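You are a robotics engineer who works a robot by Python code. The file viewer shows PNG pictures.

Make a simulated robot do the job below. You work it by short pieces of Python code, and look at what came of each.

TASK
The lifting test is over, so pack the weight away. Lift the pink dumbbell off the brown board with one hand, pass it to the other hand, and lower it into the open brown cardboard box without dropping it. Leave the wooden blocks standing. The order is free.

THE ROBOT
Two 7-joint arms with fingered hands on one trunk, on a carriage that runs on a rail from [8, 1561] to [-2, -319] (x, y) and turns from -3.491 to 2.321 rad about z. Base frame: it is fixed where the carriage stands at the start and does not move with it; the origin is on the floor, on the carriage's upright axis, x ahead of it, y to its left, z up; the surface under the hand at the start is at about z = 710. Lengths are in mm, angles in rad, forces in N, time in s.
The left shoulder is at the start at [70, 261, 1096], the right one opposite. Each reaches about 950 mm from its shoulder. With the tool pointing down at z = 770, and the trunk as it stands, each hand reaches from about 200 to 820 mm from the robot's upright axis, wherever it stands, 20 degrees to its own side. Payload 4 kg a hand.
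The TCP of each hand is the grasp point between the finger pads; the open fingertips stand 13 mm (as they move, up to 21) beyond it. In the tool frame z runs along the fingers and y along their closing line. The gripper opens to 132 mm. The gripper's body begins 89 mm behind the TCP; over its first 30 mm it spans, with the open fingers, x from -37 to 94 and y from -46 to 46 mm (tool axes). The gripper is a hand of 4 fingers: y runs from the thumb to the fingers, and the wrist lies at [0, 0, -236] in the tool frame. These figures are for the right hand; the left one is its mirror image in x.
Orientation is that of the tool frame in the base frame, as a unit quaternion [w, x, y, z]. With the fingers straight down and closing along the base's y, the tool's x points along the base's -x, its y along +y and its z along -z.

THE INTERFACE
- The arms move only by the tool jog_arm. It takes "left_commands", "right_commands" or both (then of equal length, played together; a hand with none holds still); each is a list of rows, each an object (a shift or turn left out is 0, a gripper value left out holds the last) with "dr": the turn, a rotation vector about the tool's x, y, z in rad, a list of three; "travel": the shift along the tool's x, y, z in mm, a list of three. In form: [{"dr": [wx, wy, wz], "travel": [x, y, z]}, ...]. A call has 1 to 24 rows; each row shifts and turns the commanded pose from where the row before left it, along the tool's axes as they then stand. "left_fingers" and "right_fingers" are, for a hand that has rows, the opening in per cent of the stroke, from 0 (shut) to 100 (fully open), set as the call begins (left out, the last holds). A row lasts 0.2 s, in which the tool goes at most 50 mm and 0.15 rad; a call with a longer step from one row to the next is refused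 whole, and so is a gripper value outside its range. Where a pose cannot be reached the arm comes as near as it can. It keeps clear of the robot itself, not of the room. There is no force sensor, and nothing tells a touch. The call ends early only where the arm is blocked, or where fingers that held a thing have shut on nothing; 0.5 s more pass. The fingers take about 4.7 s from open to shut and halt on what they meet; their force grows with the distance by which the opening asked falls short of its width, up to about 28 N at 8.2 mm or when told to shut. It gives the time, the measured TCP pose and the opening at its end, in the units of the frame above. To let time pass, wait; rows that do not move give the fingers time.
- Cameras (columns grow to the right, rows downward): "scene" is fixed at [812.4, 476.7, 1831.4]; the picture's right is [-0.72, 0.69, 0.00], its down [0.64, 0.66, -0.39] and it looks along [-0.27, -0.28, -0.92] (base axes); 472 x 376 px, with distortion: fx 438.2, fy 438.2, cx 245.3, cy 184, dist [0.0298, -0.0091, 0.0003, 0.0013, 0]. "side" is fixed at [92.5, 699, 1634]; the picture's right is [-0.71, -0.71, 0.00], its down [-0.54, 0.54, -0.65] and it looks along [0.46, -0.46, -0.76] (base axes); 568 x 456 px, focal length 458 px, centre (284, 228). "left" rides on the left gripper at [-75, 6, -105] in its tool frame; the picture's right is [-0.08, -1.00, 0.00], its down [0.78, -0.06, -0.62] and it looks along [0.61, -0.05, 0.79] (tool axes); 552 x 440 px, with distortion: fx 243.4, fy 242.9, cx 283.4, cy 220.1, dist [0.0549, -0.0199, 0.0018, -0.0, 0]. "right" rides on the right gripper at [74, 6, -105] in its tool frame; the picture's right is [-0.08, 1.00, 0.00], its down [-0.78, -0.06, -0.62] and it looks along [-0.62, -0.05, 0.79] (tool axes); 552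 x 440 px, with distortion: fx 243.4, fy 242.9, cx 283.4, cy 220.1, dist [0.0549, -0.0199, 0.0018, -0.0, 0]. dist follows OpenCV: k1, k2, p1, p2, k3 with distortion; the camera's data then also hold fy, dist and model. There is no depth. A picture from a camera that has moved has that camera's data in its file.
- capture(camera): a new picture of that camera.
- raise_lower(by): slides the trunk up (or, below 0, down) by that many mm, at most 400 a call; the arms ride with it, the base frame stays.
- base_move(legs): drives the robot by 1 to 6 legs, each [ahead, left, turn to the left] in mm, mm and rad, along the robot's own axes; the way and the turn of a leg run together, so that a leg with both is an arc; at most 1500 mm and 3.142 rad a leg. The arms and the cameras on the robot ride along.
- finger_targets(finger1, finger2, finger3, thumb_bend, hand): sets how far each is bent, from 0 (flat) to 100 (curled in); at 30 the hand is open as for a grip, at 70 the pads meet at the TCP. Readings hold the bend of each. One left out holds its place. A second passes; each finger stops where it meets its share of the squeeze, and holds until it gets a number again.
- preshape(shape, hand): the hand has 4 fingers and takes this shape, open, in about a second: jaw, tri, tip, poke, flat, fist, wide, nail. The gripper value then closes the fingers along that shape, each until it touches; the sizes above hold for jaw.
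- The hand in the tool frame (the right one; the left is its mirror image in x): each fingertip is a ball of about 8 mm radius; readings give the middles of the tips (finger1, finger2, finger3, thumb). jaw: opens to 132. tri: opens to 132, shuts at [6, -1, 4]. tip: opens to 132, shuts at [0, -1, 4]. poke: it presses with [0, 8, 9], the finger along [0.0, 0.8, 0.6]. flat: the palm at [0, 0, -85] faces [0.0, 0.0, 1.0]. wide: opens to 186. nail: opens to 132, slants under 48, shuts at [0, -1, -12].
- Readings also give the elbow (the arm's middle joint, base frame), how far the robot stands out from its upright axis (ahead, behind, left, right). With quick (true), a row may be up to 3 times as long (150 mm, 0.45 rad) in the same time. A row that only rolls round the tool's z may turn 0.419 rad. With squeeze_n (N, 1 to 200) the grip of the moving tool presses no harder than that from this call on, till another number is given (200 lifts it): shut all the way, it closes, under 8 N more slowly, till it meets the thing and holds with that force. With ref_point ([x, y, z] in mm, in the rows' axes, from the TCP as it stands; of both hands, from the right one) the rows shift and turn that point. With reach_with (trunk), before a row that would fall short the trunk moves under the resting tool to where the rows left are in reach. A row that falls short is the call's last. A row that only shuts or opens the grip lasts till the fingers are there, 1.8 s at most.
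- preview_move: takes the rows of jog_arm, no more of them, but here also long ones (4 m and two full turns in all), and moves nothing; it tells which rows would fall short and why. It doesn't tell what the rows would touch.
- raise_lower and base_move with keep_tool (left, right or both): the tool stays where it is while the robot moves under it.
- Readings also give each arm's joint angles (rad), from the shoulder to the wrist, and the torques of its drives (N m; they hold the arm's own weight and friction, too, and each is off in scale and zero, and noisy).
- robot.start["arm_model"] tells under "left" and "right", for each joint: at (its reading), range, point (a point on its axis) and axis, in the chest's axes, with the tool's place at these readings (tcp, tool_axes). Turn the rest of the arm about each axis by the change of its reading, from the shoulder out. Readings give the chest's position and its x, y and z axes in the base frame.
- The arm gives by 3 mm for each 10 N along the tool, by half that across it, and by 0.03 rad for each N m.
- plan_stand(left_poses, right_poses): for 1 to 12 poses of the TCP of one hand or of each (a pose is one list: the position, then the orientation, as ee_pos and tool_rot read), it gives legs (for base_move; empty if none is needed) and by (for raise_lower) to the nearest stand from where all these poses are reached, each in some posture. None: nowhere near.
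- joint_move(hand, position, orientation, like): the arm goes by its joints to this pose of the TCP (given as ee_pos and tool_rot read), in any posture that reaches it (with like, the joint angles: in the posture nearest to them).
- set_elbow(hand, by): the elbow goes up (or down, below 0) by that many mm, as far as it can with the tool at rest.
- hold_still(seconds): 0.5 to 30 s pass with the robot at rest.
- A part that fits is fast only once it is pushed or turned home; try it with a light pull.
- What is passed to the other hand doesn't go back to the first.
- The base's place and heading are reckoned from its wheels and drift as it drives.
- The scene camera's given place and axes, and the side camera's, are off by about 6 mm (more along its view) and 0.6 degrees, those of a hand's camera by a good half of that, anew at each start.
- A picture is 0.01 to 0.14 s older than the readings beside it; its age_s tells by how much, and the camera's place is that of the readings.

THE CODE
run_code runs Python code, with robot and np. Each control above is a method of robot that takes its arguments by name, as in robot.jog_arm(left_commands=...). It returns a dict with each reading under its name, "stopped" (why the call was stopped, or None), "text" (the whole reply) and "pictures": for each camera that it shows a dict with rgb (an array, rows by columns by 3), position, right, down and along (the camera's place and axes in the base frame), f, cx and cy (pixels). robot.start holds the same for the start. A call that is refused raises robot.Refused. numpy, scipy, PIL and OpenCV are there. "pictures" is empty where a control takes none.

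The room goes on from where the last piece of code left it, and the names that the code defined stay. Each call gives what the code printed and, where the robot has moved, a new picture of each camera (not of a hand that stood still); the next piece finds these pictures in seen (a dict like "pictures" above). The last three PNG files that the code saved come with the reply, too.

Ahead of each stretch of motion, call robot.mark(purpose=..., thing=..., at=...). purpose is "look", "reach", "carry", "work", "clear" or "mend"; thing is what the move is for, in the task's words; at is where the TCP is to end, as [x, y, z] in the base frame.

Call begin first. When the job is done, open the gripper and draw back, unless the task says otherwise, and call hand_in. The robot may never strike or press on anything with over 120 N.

Request:
begin()

```text
The code runs in /workdir/runs/start0.
time_s: 0.0
left_ee_pos: [562.3, 364.1, 1076.5]
left_tool_rot: [0.0, 0.0, 1.0, 0.0]
left_grip_width: 132.1
left_shape: jaw
left_bend: [30.0, 30.0, 30.0, 30.0]
left_fingertips: [[-23.2, 74.4, 5.5], [-0.4, 74.0, 5.0], [22.8, 73.9, 5.1], [-0.3, -75.9, 4.0]]
left_joint angles: [1.84, 0.901, -1.368, 1.351, -1.489, 2.011, -1.084]
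left_joint torques: [20.62, -1.81, 7.58, -0.88, 0.86, 0.1, -0.21]
left_elbow: [313.1, 531.3, 1171.5]
right_ee_pos: [634.7, -49.4, 1102.8]
right_tool_rot: [0.0, 0.0, 1.0, 0.0]
right_grip_width: 131.8
right_shape: jaw
right_bend: [30.0, 30.0, 30.0, 30.0]
right_fingertips: [[23.7, 73.4, 4.4], [-0.7, 74.2, 4.9], [-23.1, 73.0, 4.3], [0.0, -75.4, 3.6]]
right_joint angles: [1.843, 0.11, -1.272, 0.789, -1.604, 1.993, 2.283]
right_joint torques: [22.92, -0.95, 5.39, -1.12, 0.83, -0.24, -0.38]
right_elbow: [426.0, -268.8, 1204.8]
trunk travel left (down, up): [-573.0, 367.0]
robot x, y, heading: [-2.6, 1.9, 0.002]
stands out: [732.0, 219.0, 1772.0, 530.0]
chest position: [-0.6, 0.4, 1097.1]
chest axes: [[1.0, 0.0, 0.0], [0.0, 1.0, 0.0], [0.0, 0.0, 1.0]]
at 0 s; pictures: scene, right, left, side
```

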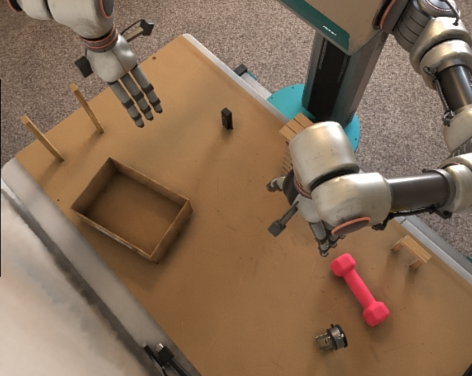

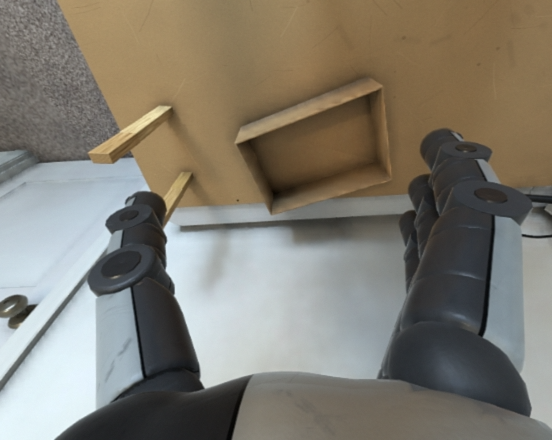

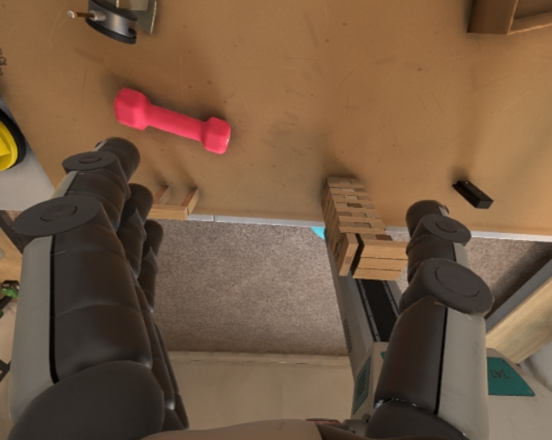

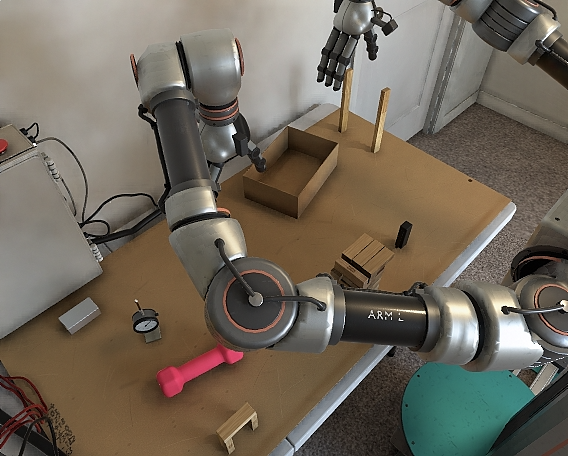

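```python
import numpy as np, cv2
from PIL import Image
S=robot.start
print(S.keys())
for k,v in S['pictures'].items():
    print(k,{a:(b if a!='rgb' else b.shape) for a,b in v.items()})
print(S['arm_model'])
def save(p,name,sc=3,box=None):
    im=Image.fromarray(p['rgb'] if isinstance(p,dict) else p)
    if box: im=im.crop(box)
    im=im.resize((int(im.width*sc),int(im.height*sc)),Image.BICUBIC); im.save(name)
save(S['pictures']['scene'],'scene.png')
save(S['pictures']['side'],'side.png')
save(S['pictures']['left'],'left.png')
```

```text
dict_keys(['stopped', 'text', 'time_s', 'left_ee_pos', 'left_tool_rot', 'left_grip_width', 'left_shape', 'left_bend', 'left_fingertips', 'left_joint angles', 'left_joint torques', 'left_elbow', 'right_ee_pos', 'right_tool_rot', 'right_grip_width', 'right_shape', 'right_bend', 'right_fingertips', 'right_joint angles', 'right_joint torques', 'right_elbow', 'trunk travel left (down, up)', 'robot x, y, heading', 'stands out', 'chest position', 'chest axes', 'pictures', 'arm_model'])
scene {'position': array([ 812.4,  476.7, 1831.4]), 'right': array([-0.7196,  0.6944,  0.    ]), 'down': array([ 0.6389,  0.6622, -0.3915]), 'along': array([-0.2718, -0.2817, -0.9202]), 'f': 438.2, 'cx': 245.3, 'cy': 184.0, 'fy': 438.2, 'dist': array([ 0.0298, -0.0091,  0.0003,  0.0013,  0.    ]), 'model': 'radial', 'age_s': 0.058, 'rgb': (376, 472, 3)}
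right {'position': array([ 557.8,  -44.6, 1207.5]), 'right': array([7.670e-02, 9.971e-01, 7.000e-04]), 'down': array([ 0.7847, -0.0607,  0.6169]), 'along': array([ 0.6151, -0.0468, -0.787 ]), 'f': 243.4, 'cx': 283.4, 'cy': 220.1, 'fy': 242.9, 'dist': array([ 0.0549, -0.0199,  0.0018, -0.    ,  0.    ]), 'model': 'radial', 'age_s': 0.037, 'rgb': (440, 552, 3)}
left {'position': array([ 637. ,  370.3, 1181.2]), 'right': array([ 0.0777, -0.997 ,  0.    ]), 'down': array([-0.7843, -0.0611,  0.6173]), 'along': array([-0.6155, -0.048 , -0.7867]), 'f': 243.4, 'cx': 283.4, 'cy': 220.1, 'fy': 242.9, 'dist': array([ 0.0549, -0.0199,  0.0018, -0.    ,  0.    ]), 'model': 'radial', 'age_s': 0.035, 'rgb': (440, 552, 3)}
side {'position': array([  92.5,  699. , 1634. ]), 'right': array([-0.7078, -0.7064,  0.    ]), 'down': array([-0.5377,  0.5387, -0.6486]), 'along': array([ 0.4582, -0.4591, -0.7611]), 'f': 457.7, 'cx': 284.0, 'cy': 228.0, 'age_s': 0.047, 'rgb': (456, 568, 3)}
{'left': {'at': [1.84028, 0.90024, -1.36781, 1.35158, -1.48807, 2.00992, -1.08333], 'range': [[-1.15192, 2.96706], [-0.40143, 2.56563], [-2.56563, 2.56563], [0.03491, 2.51327], [-2.86234, 2.86234], [-2.00713, 2.00713], [-3.00197, 3.00197]], 'point': [[70.0, 187.9, 0.0], [70.0, 261.0, 0.0], [137.0, 348.6, 18.5], [314.7, 533.9, 74.1], [412.9, 517.2, 121.4], [562.3, 364.8, 216.9], [562.3, 364.8, 161.9]], 'axis': [[0.0, -1.0, 0.0], [-0.2661, 0.0, 0.9639], [-0.599, -0.7835, -0.1654], [0.4129, -0.1252, -0.9021], [-0.8, 0.4236, -0.425], [0.468, 0.8837, -0.0001], [0.0002, 0.0, 1.0]], 'slides': [False, False, False, False, False, False, False], 'tcp': [562.3, 364.8, -19.5], 'tool_axes': [[-1.0, -0.0004, 0.0002], [-0.0004, 1.0, 0.0], [-0.0002, 0.0, -1.0]]}, 'right': {'at': [1.84289, 0.11048, -1.272, 0.78819, -1.60466, 1.99247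, 2.28237], 'range': [[-1.15192, 2.96706], [-0.40143, 2.56563], [-2.56563, 2.56563], [0.03491, 2.51327], [-2.86234, 2.86234], [-2.00713, 2.00713], [-3.00197, 3.00197]], 'point': [[70.0, -187.9, 0.0], [70.0, -261.0, 0.0], [177.0, -273.4, 29.8], [427.4, -272.4, 109.3], [521.2, -232.8, 151.6], [634.2, -49.9, 243.6], [634.2, -49.9, 188.6]], 'axis': [[0.0, -1.0, 0.0], [0.2687, 0.0, -0.9632], [0.9574, -0.1102, 0.2671], [-0.288, -0.2926, 0.9118], [0.6909, 0.5958, 0.4095], [-0.6529, 0.7574, -0.0004], [0.0003, -0.0002, -1.0]], 'slides': [False, False, False, False, False, False, False], 'tcp': [634.3, -49.9, 7.2], 'tool_axes': [[-1.0, 0.0001, -0.0003], [0.0001, 1.0, -0.0002], [0.0003, -0.0002, -1.0]]}}
at 0 s; pictures: scene.png, side.png, left.png
```

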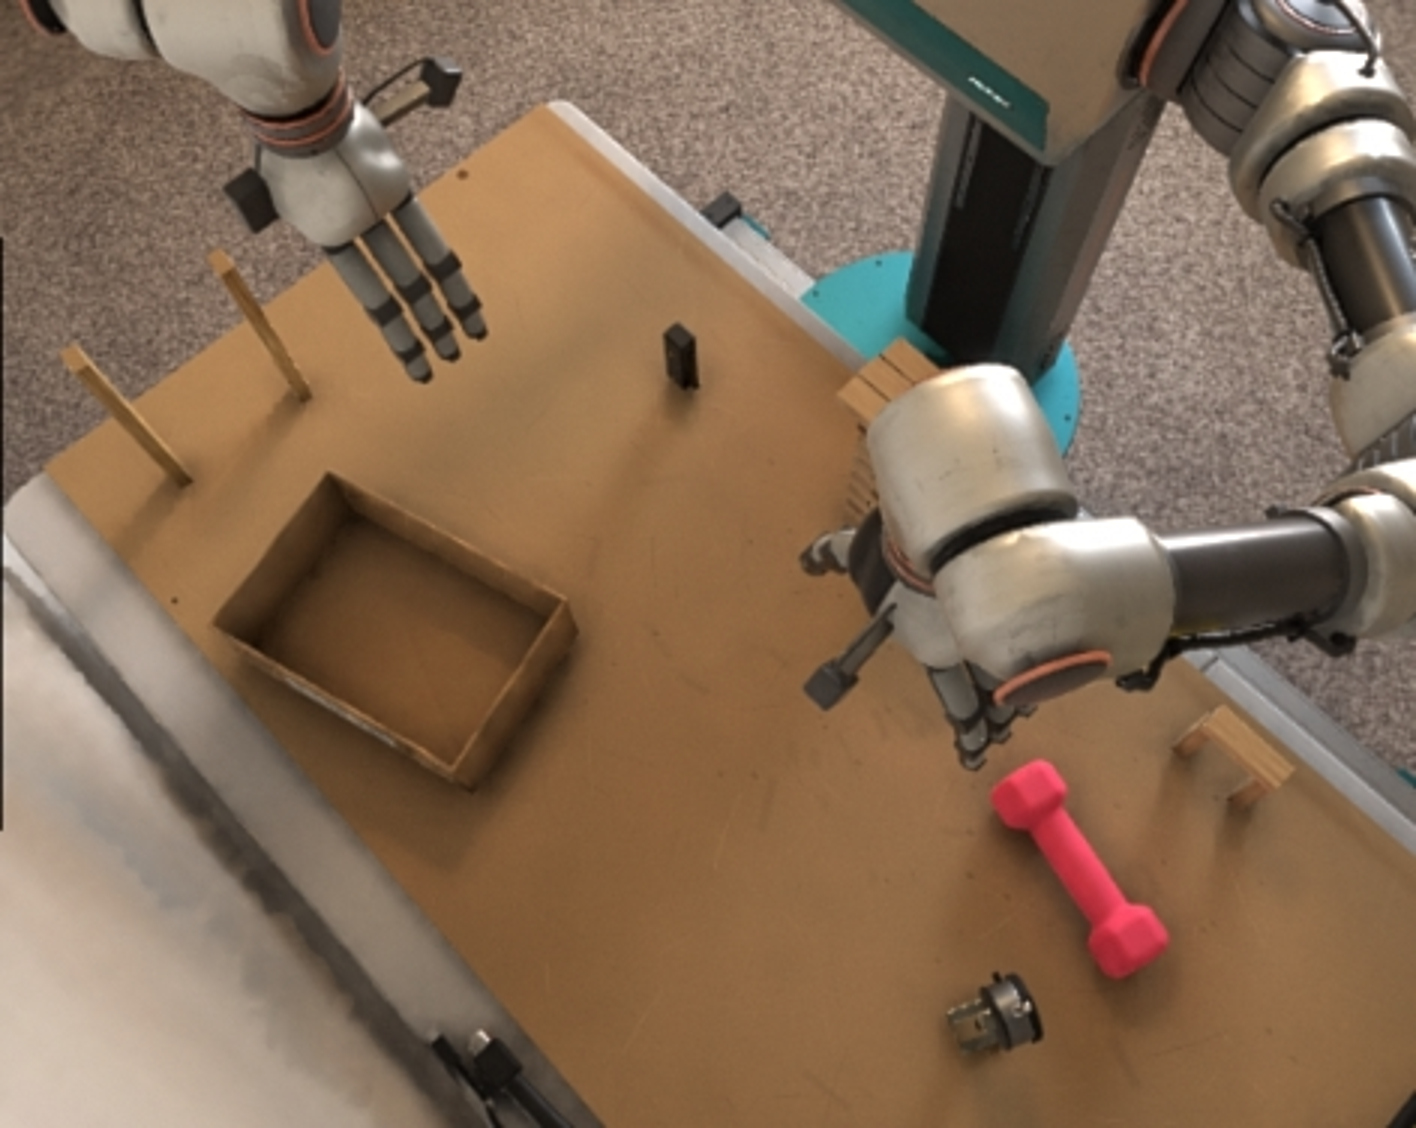

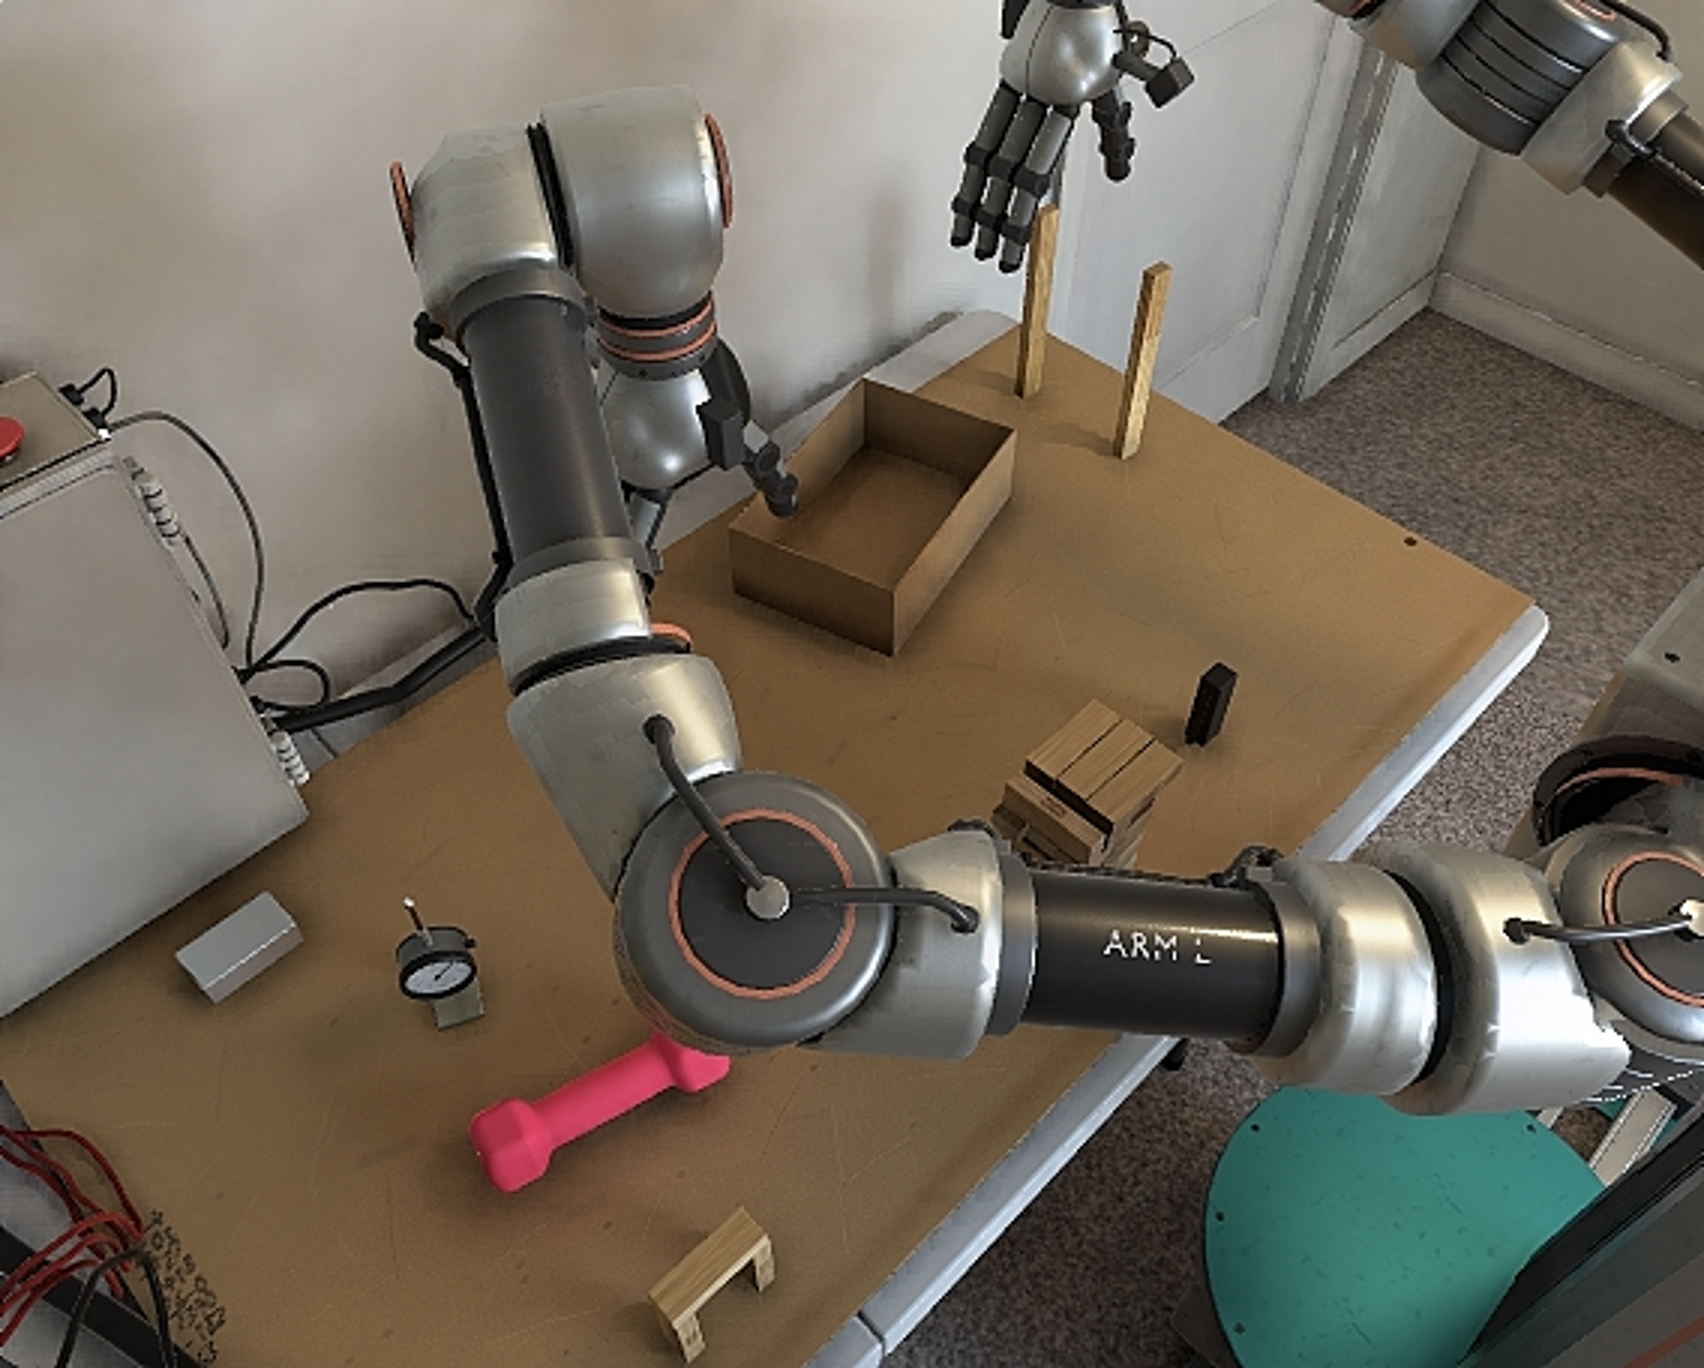

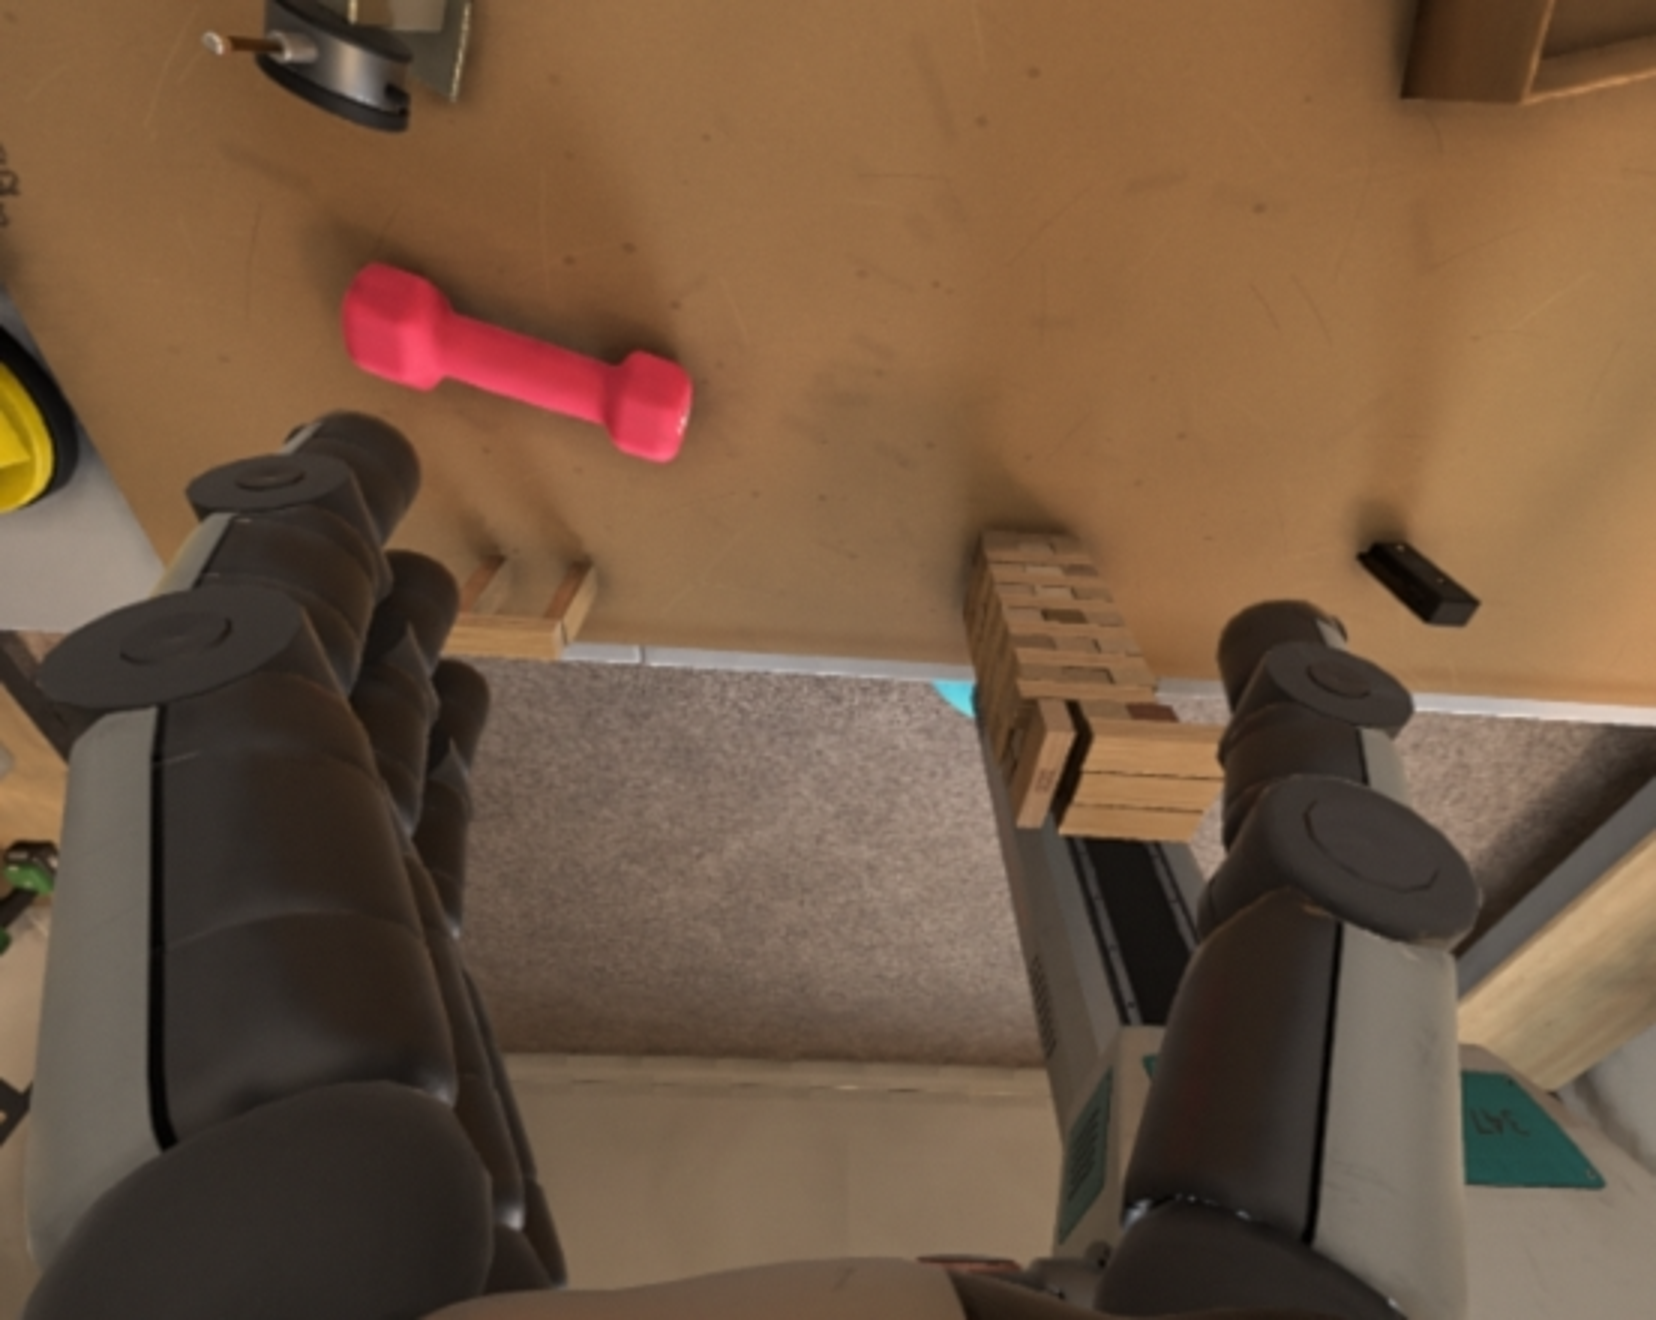

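```python
from scipy.spatial.transform import Rotation as Rot
from scipy.optimize import least_squares
np.set_printoptions(precision=3,suppress=True,linewidth=160)
def K_(p): return np.array([[p['f'],0,p['cx']],[0,p.get('fy',p['f']),p['cy']],[0,0,1.]])
def D_(p): return np.array(p.get('dist',np.zeros(5)),float)
def Rc(p): return np.array([p['right'],p['down'],p['along']],float)
def ray(p,uv):
    n=cv2.undistortPoints(np.array([[uv]],float),K_(p),D_(p))[0,0]
    d=Rc(p).T@np.array([n[0],n[1],1]); return np.array(p['position'],float),d/np.linalg.norm(d)
def onz(p,uv,z):
    o,d=ray(p,uv); return o+d*(z-o[2])/d[2]
def proj(p,X):
    X=np.atleast_2d(np.array(X,float)); c=(X-p['position'])@Rc(p).T
    uv,_=cv2.projectPoints(c.reshape(-1,1,3),np.zeros(3),np.zeros(3),K_(p),D_(p)); return uv[:,0]
def tri(*obs):
    A=np.zeros((3,3));b=np.zeros(3);rs=[]
    for p,uv in obs:
        o,d=ray(p,uv);M=np.eye(3)-np.outer(d,d);A+=M;b+=M@o;rs.append((o,M))
    X=np.linalg.solve(A,b); return X,[round(float(np.linalg.norm(M@(X-o))),1) for o,M in rs]
P0=S['pictures']; sc,sd,lc,rc=P0['scene'],P0['side'],P0['left'],P0['right']
def u3(x,y,s=3): return ((x+.5)/s-.5,(y+.5)/s-.5)
print('box rim')
print(tri((sc,u3(329,473)),(sd,u3(1016,430)),(rc,(235,142))))
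print(tri((sc,u3(566,599)),(sd,u3(894,592)),(rc,(383,86))))
print(tri((sc,u3(450,778)),(sd,u3(729,527)),(rc,(391,180))))
print(tri((sc,u3(214,625)),(sd,u3(866,378)),(rc,(271,214))))
print('box bottom',tri((sc,u3(578,632)),(sd,u3(892,656)),(lc,u3(1402,97))))
print('box bottom2',tri((sc,u3(471,790)),(sd,u3(734,591))))
print('stick1 top',tri((sc,u3(73,354)),(sd,u3(1047,208))))
print('stick2 top',tri((sc,u3(220,259)),(sd,u3(1157,269)),(rc,(101,156))))
print('tower top',tri((sc,u3(901,339)),(sd,u3(1183,761)),(lc,u3(1190,840))))
print('tower top2',tri((sc,u3(838,394)),(sd,u3(1095,700))))
print('tower top3',tri((lc,u3(1090,719)),(sd,u3(1027,761))))
print('domino top',tri((sc,u3(680,333)),(sd,u3(1220,673)),(lc,u3(1455,610))))
print('head L',tri((sc,u3(1128,940)),(sd,u3(510,1145)),(lc,u3(397,326))))
print('head R',tri((sc,u3(1029,795)),(lc,u3(650,406))))
print('dial top',tri((sd,u3(409,903)),(lc,u3(213,43))))
print('bridge',tri((sc,u3(1223,706)),(sd,u3(768,1235)),(lc,u3(560,658))))
save(rc,'right.png')
save(lc,'l1.png',8,(100,70,250,170))
save(sc,'s1.png',10,(315,240,405,340))
```

```text
box rim
(array([ 708.682, -140.157,  797.34 ]), [3.5, 2.4, 5.4])
(array([640.318,  95.522, 801.246]), [3.4, 3.9, 2.7])
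(array([804.229, 141.077, 794.339]), [2.1, 2.0, 3.9])
(array([864.484, -94.52 , 797.889]), [1.2, 2.9, 3.9])
box bottom (array([644.102,  95.949, 716.916]), [5.8, 1.0, 5.1])
box bottom2 (array([800.878, 140.987, 720.836]), [3.8, 3.8])
stick1 top (array([ 806.649, -281.985,  932.558]), [2.8, 2.8])
stick2 top (array([ 668.61 , -274.453,  929.229]), [6.4, 3.8, 7.0])
tower top (array([322.137, 158.792, 921.473]), [4.7, 4.2, 1.1])
tower top2 (array([394.541, 160.215, 924.033]), [4.2, 4.2])
tower top3 (array([398.919, 231.34 , 912.565]), [1.6, 1.6])
domino top (array([396.344, -33.479, 789.359]), [7.8, 3.4, 4.7])
head L (array([505.745, 604.584, 748.917]), [6.9, 2.5, 6.7])
head R (array([481.827, 470.733, 769.504]), [5.2, 5.2])
dial top (array([626.841, 571.746, 869.572]), [2.1, 2.1])
bridge (array([324.931, 534.531, 803.244]), [6.3, 2.2, 4.3])
at 0 s; pictures: right.png, l1.png, s1.png
```

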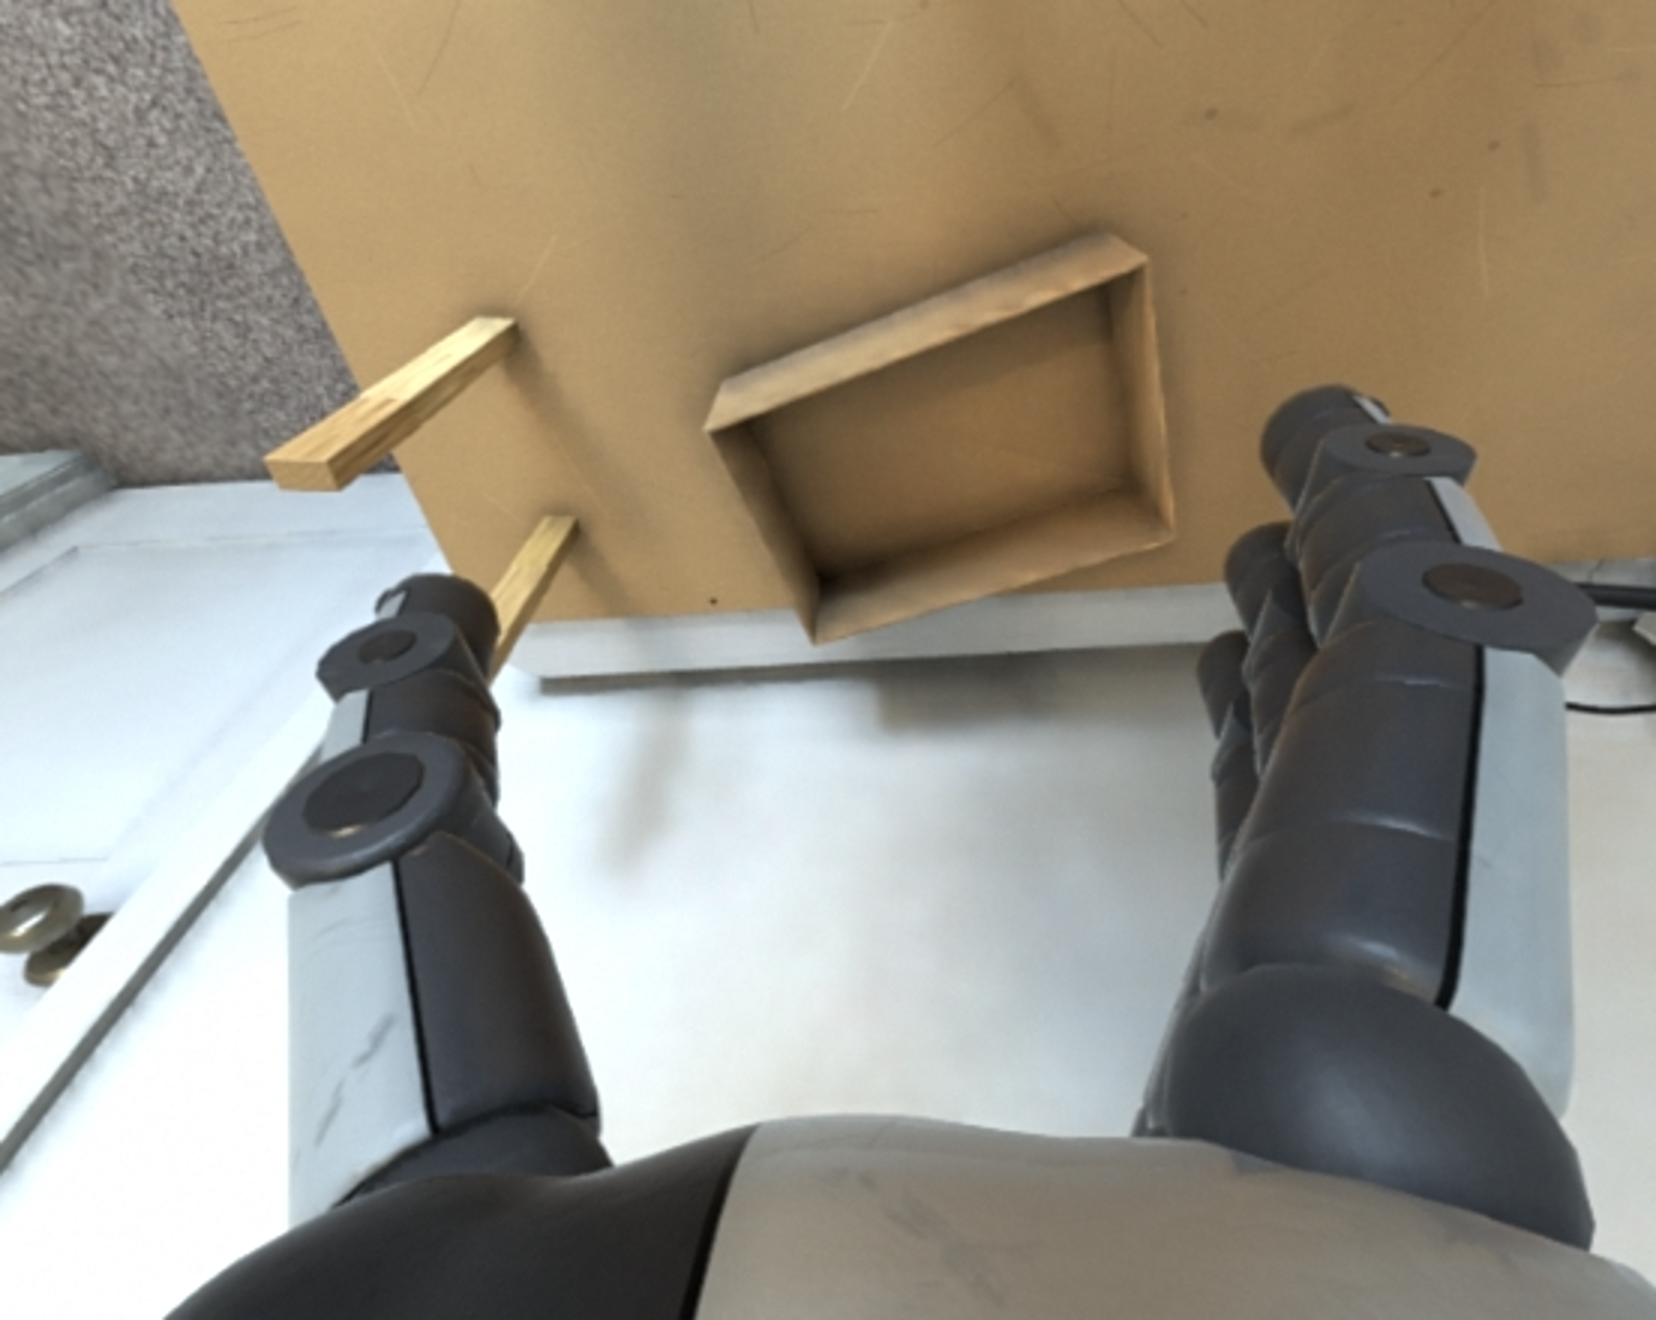

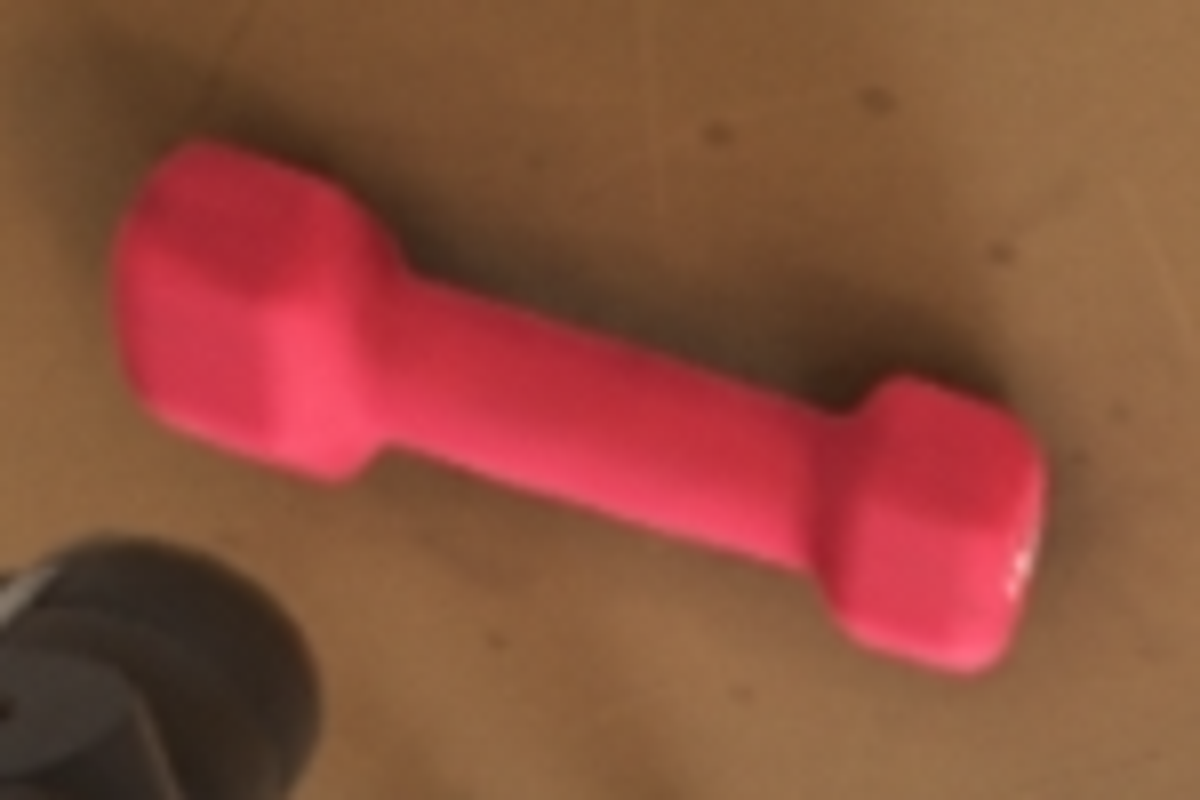

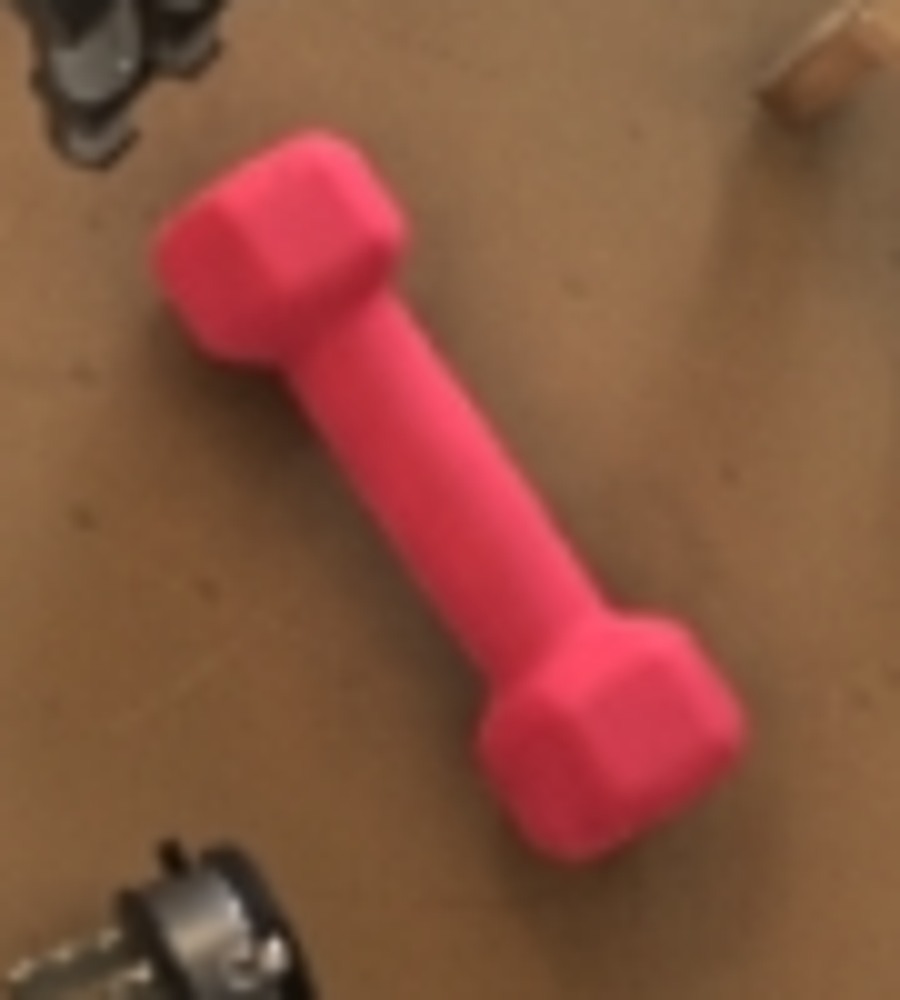

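```python
def Rq(q): return Rot.from_quat([q[1],q[2],q[3],q[0]]).as_matrix()
def qR(R):
    q=Rot.from_matrix(R).as_quat(); return [float(q[3]),float(q[0]),float(q[1]),float(q[2])]
def tips(r,h): return np.array(r[h+'_ee_pos'])+np.array(r[h+'_fingertips'])@Rq(r[h+'_tool_rot']).T
def crop(p,box,s,pts=None,grid=10):
    im=cv2.resize(p['rgb'][box[1]:box[3],box[0]:box[2]],None,fx=s,fy=s,interpolation=cv2.INTER_CUBIC).copy()
    if pts is not None:
        for u,v in pts: cv2.circle(im,(int((u-box[0]+.5)*s),int((v-box[1]+.5)*s)),3,(0,255,0),-1)
    return im
T=np.vstack([tips(S,'left'),tips(S,'right')])
print(T); print(proj(sc,T)); print(proj(sd,T))
a=crop(sc,(115,85,175,140),10,proj(sc,T)); b=crop(sc,(295,210,355,265),10,proj(sc,T))
c=crop(sd,(310,40,390,95),10,proj(sd,T)); d=crop(sd,(240,130,280,185),10,proj(sd,T))
Image.fromarray(np.vstack([np.hstack([a,b]),np.hstack([c,d])])).save('a.png')
Image.fromarray(np.hstack([crop(lc,(0,100,552,300),3,proj(lc,T[:4]))])).save('b.png')
Image.fromarray(np.hstack([crop(rc,(0,100,552,300),3,proj(rc,T[4:]))])).save('c.png')
print(S['left_tool_rot'],S['right_tool_rot'])
```

```text
[[ 585.5  438.5 1071. ]
 [ 562.7  438.1 1071.5]
 [ 539.5  438.  1071.4]
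 [ 562.6  288.2 1072.5]
 [ 611.    24.  1098.4]
 [ 635.4   24.8 1097.9]
 [ 657.8   23.6 1098.5]
 [ 634.7 -124.8 1099.2]]
[[323.117 256.492]
 [331.643 247.467]
 [340.258 238.64 ]
 [271.442 190.788]
 [158.569 111.551]
 [149.14  119.421]
 [139.599 125.837]
 [102.408  72.916]]
[[186.469 204.195]
 [194.955 210.89 ]
 [203.738 218.242]
 [260.576 167.505]
 [336.63   86.619]
 [327.572  82.4  ]
 [320.077  77.814]
 [371.744  55.999]]
[0.0, 0.0, 1.0, 0.0] [0.0, 0.0, 1.0, 0.0]
at 0 s; pictures: a.png, b.png, c.png
```

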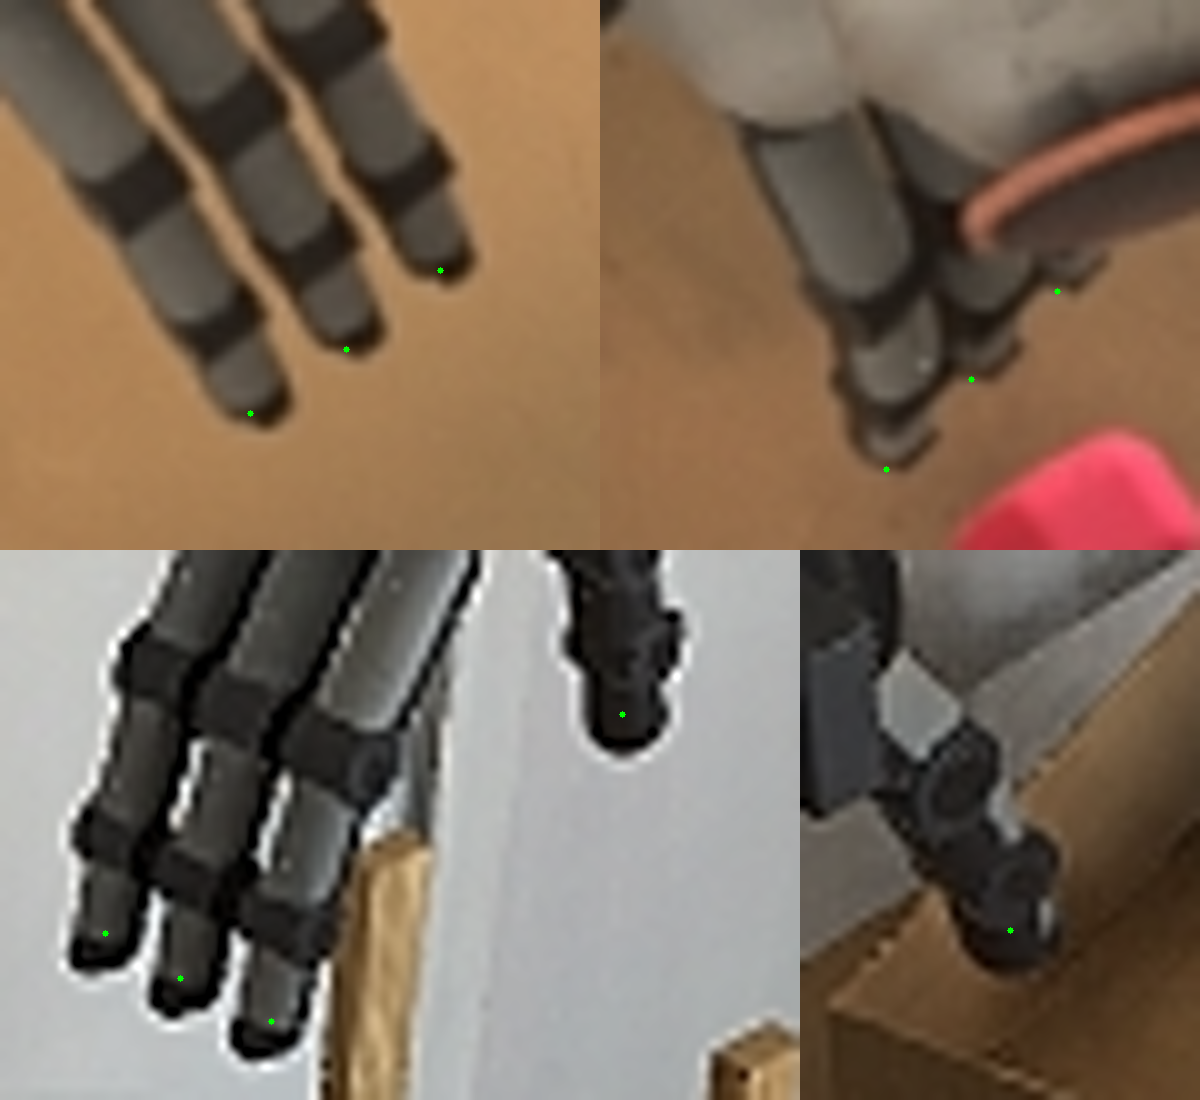

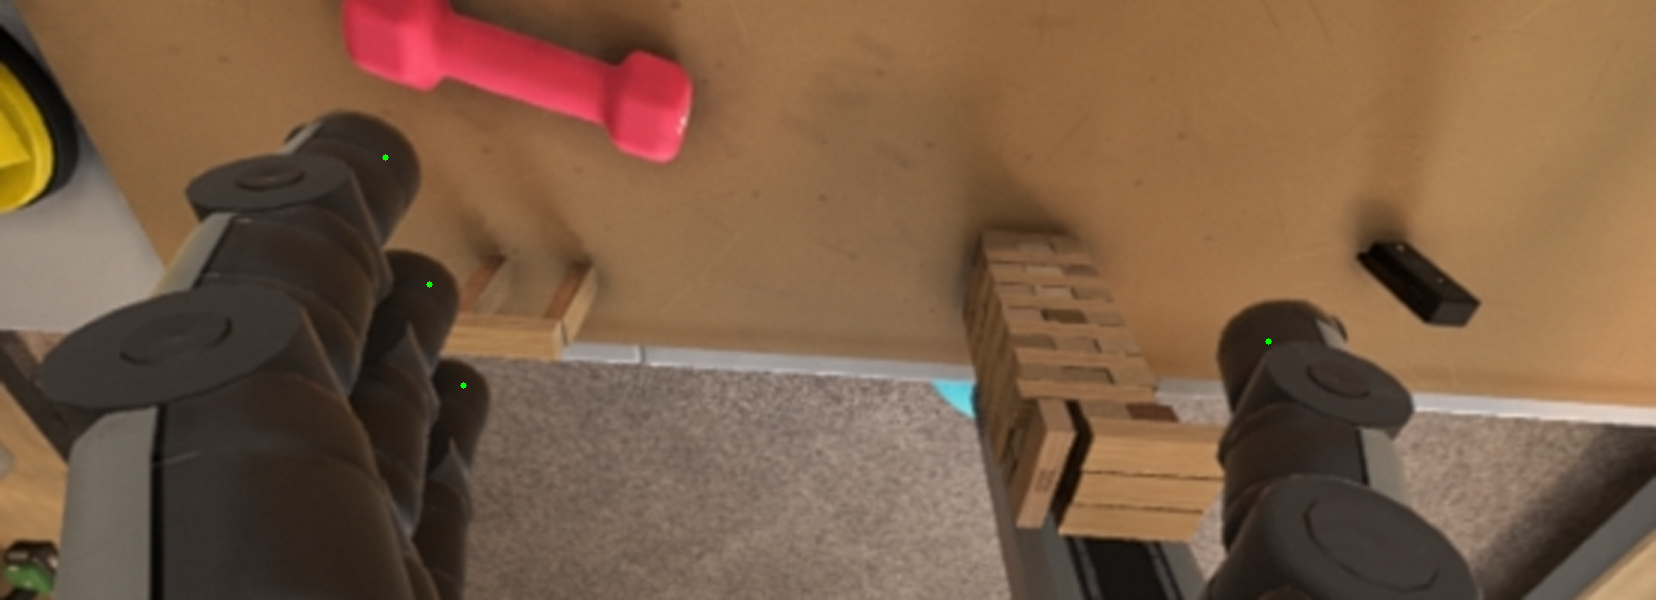

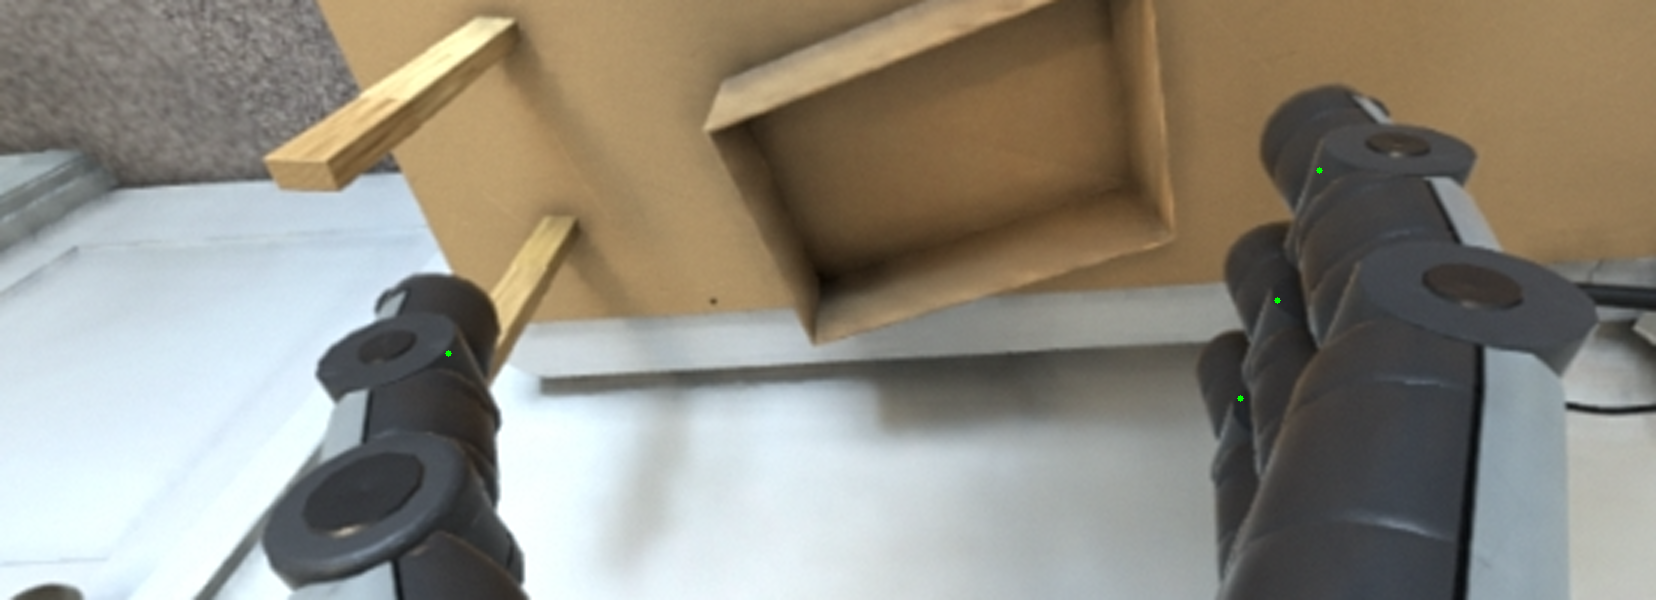

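```python
def corr(p,x):
    q=dict(p); R=Rc(p); U,_,Vt=np.linalg.svd(R); R=U@Vt
    q['position']=np.array(p['position'])+R.T@x[:3]
    R2=Rot.from_rotvec(x[3:6]).as_matrix()@R
    q['right'],q['down'],q['along']=R2; return q
names=['scene','side','left','right']
def uc(x,y,box,s): return (box[0]+x/s-.5,box[1]+y/s-.5)
feat=[ # (kind, obs)
('rim',{'scene':u3(329,473),'side':u3(1016,430),'right':u3(706,430)}),
('rim',{'scene':u3(566,599),'side':u3(894,592),'right':u3(1149,259),'left':u3(1522,103)}),
('rim',{'scene':u3(450,778),'side':u3(729,527),'right':u3(1174,539)}),
('rim',{'scene':u3(214,625),'side':u3(866,378),'right':u3(814,644)}),
('tab',{'scene':u3(578,632),'side':u3(892,656),'left':u3(1402,97),'right':u3(1108,232)}),
('tab',{'scene':u3(471,790),'side':u3(734,591)}),
('tab',{'scene':u3(175,600),'right':u3(713,600)}),
('tab',{'scene':u3(462,174),'side':u3(1411,541)}),
('tab',{'scene':u3(546,104),'side':u3(1536,602)}),
('tab',{'scene':u3(655,633),'left':u3(1259,208),'right':u3(1211,115)}),
('tab',{'scene':u3(722,773),'left':u3(1034,72),'right':u3(1436,193)}),
('tab',{'scene':u3(755,775),'left':u3(982,121),'right':u3(1495,146)}),
('tab',{'scene':uc(82,518,(315,240),10),'left':uc(877,100,(100,70),8)}),
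('tab',{'scene':uc(208,588,(315,240),10),'left':uc(717,133,(100,70),8)}),
('',{'scene':u3(73,354),'side':u3(1047,208)}),
('',{'scene':u3(220,259),'side':u3(1157,269),'right':u3(303,474)}),
('',{'scene':u3(901,339),'side':u3(1183,761),'left':u3(1190,840)}),
('',{'scene':u3(838,394),'side':u3(1095,700)}),
('',{'left':u3(1090,719),'side':u3(1027,761)}),
('',{'scene':u3(680,333),'side':u3(1220,673),'left':u3(1455,612)}),
('',{'side':u3(409,903),'left':u3(213,43)}),
('',{'scene':u3(1223,706),'side':u3(768,1235),'left':u3(560,658)}),
]
anch=[('scene',T[4],proj(sc,T[4])[0]+[0,-2.3]),('scene',T[5],proj(sc,T[5])[0]+[.3,-2.5]),('scene',T[6],proj(sc,T[6])[0]+[.3,-2.3]),
('scene',T[0],proj(sc,T[0])[0]+[.3,-4.2]),('scene',T[1],proj(sc,T[1])[0]+[.5,-4.2])]
anch+=[('side',T[i],proj(sd,T[i])[0]) for i in (3,4,5,6,7)]
anch+=[('left',T[0],uc(365,165,(0,100),3)),('left',T[1],uc(412,294,(0,100),3)),('left',T[2],uc(448,398,(0,100),3)),('left',T[3],uc(1268,348,(0,100),3)),
('right',T[4],uc(1316,140,(0,100),3)),('right',T[5],uc(1272,267,(0,100),3)),('right',T[6],uc(1238,370,(0,100),3)),('right',T[7],uc(448,321,(0,100),3))]
X0=np.array([tri(*[(P0[c],uv) for c,uv in o.items()])[0] for k,o in feat])
def res(v):
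    cams={n:corr(P0[n],v[6*i:6*i+6]) for i,n in enumerate(names)}
    zt,zr=v[24:26]; X=v[26:].reshape(-1,3); r=[]
    for (k,o),x in zip(feat,X):
        for c,uv in o.items(): r+=list((proj(cams[c],x)[0]-uv)/.6)
        if k=='tab': r.append((x[2]-zt)/.5)
        if k=='rim': r.append((x[2]-zr)/.5)
    for c,x,uv in anch: r+=list((proj(cams[c],x)[0]-uv)/(.8 if c in('scene','side') else 2.5))
    for i,n in enumerate(names):
        s=1 if i<2 else .6
        r+=list(v[6*i:6*i+3]/(np.array([4,4,6])*s))+list(v[6*i+3:6*i+6]/(.008*s))
    return np.array(r)
so=least_squares(res,np.r_[np.zeros(24),715,798,X0.ravel()],loss='soft_l1',x_scale='jac')
CX={n:so.x[6*i:6*i+6] for i,n in enumerate(names)}
print(CX,so.x[24:26],np.std(so.fun)); XF=so.x[26:].reshape(-1,3); print(XF)
C0={n:corr(P0[n],CX[n]) for n in names}
```

```text
{'scene': array([-1.969,  0.217, -1.647,  0.007, -0.002, -0.007]), 'side': array([ 1.074,  0.76 , -2.611, -0.   ,  0.002, -0.   ]), 'left': array([ 1.29 , -1.889,  3.065,  0.004,  0.001, -0.005]), 'right': array([ 0.315,  4.802, -0.744,  0.007,  0.001,  0.002])} [713.864 796.582] 0.5944012680378977
[[ 713.306 -140.342  796.529]
 [ 645.143   96.303  796.745]
 [ 807.249  141.812  796.422]
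 [ 870.668  -94.79   796.633]
 [ 645.292   97.179  714.064]
 [ 806.362  140.449  713.884]
 [ 884.168 -182.358  713.816]
 [ 393.952 -366.319  713.85 ]
 [ 269.521 -374.868  713.83 ]
 [ 595.71   145.786  713.744]
 [ 642.833  278.959  713.808]
 [ 622.718  300.843  713.907]
 [ 553.98   484.973  713.866]
 [ 545.011  518.573  713.885]
 [ 807.816 -280.569  931.661]
 [ 672.122 -274.257  929.136]
 [ 323.951  161.602  921.095]
 [ 396.542  162.017  919.692]
 [ 398.599  231.916  911.314]
 [ 397.522  -29.033  790.502]
 [ 627.905  571.535  865.333]
 [ 326.425  536.943  797.542]]
at 0 s; pictures: none, as the robot has not moved
```

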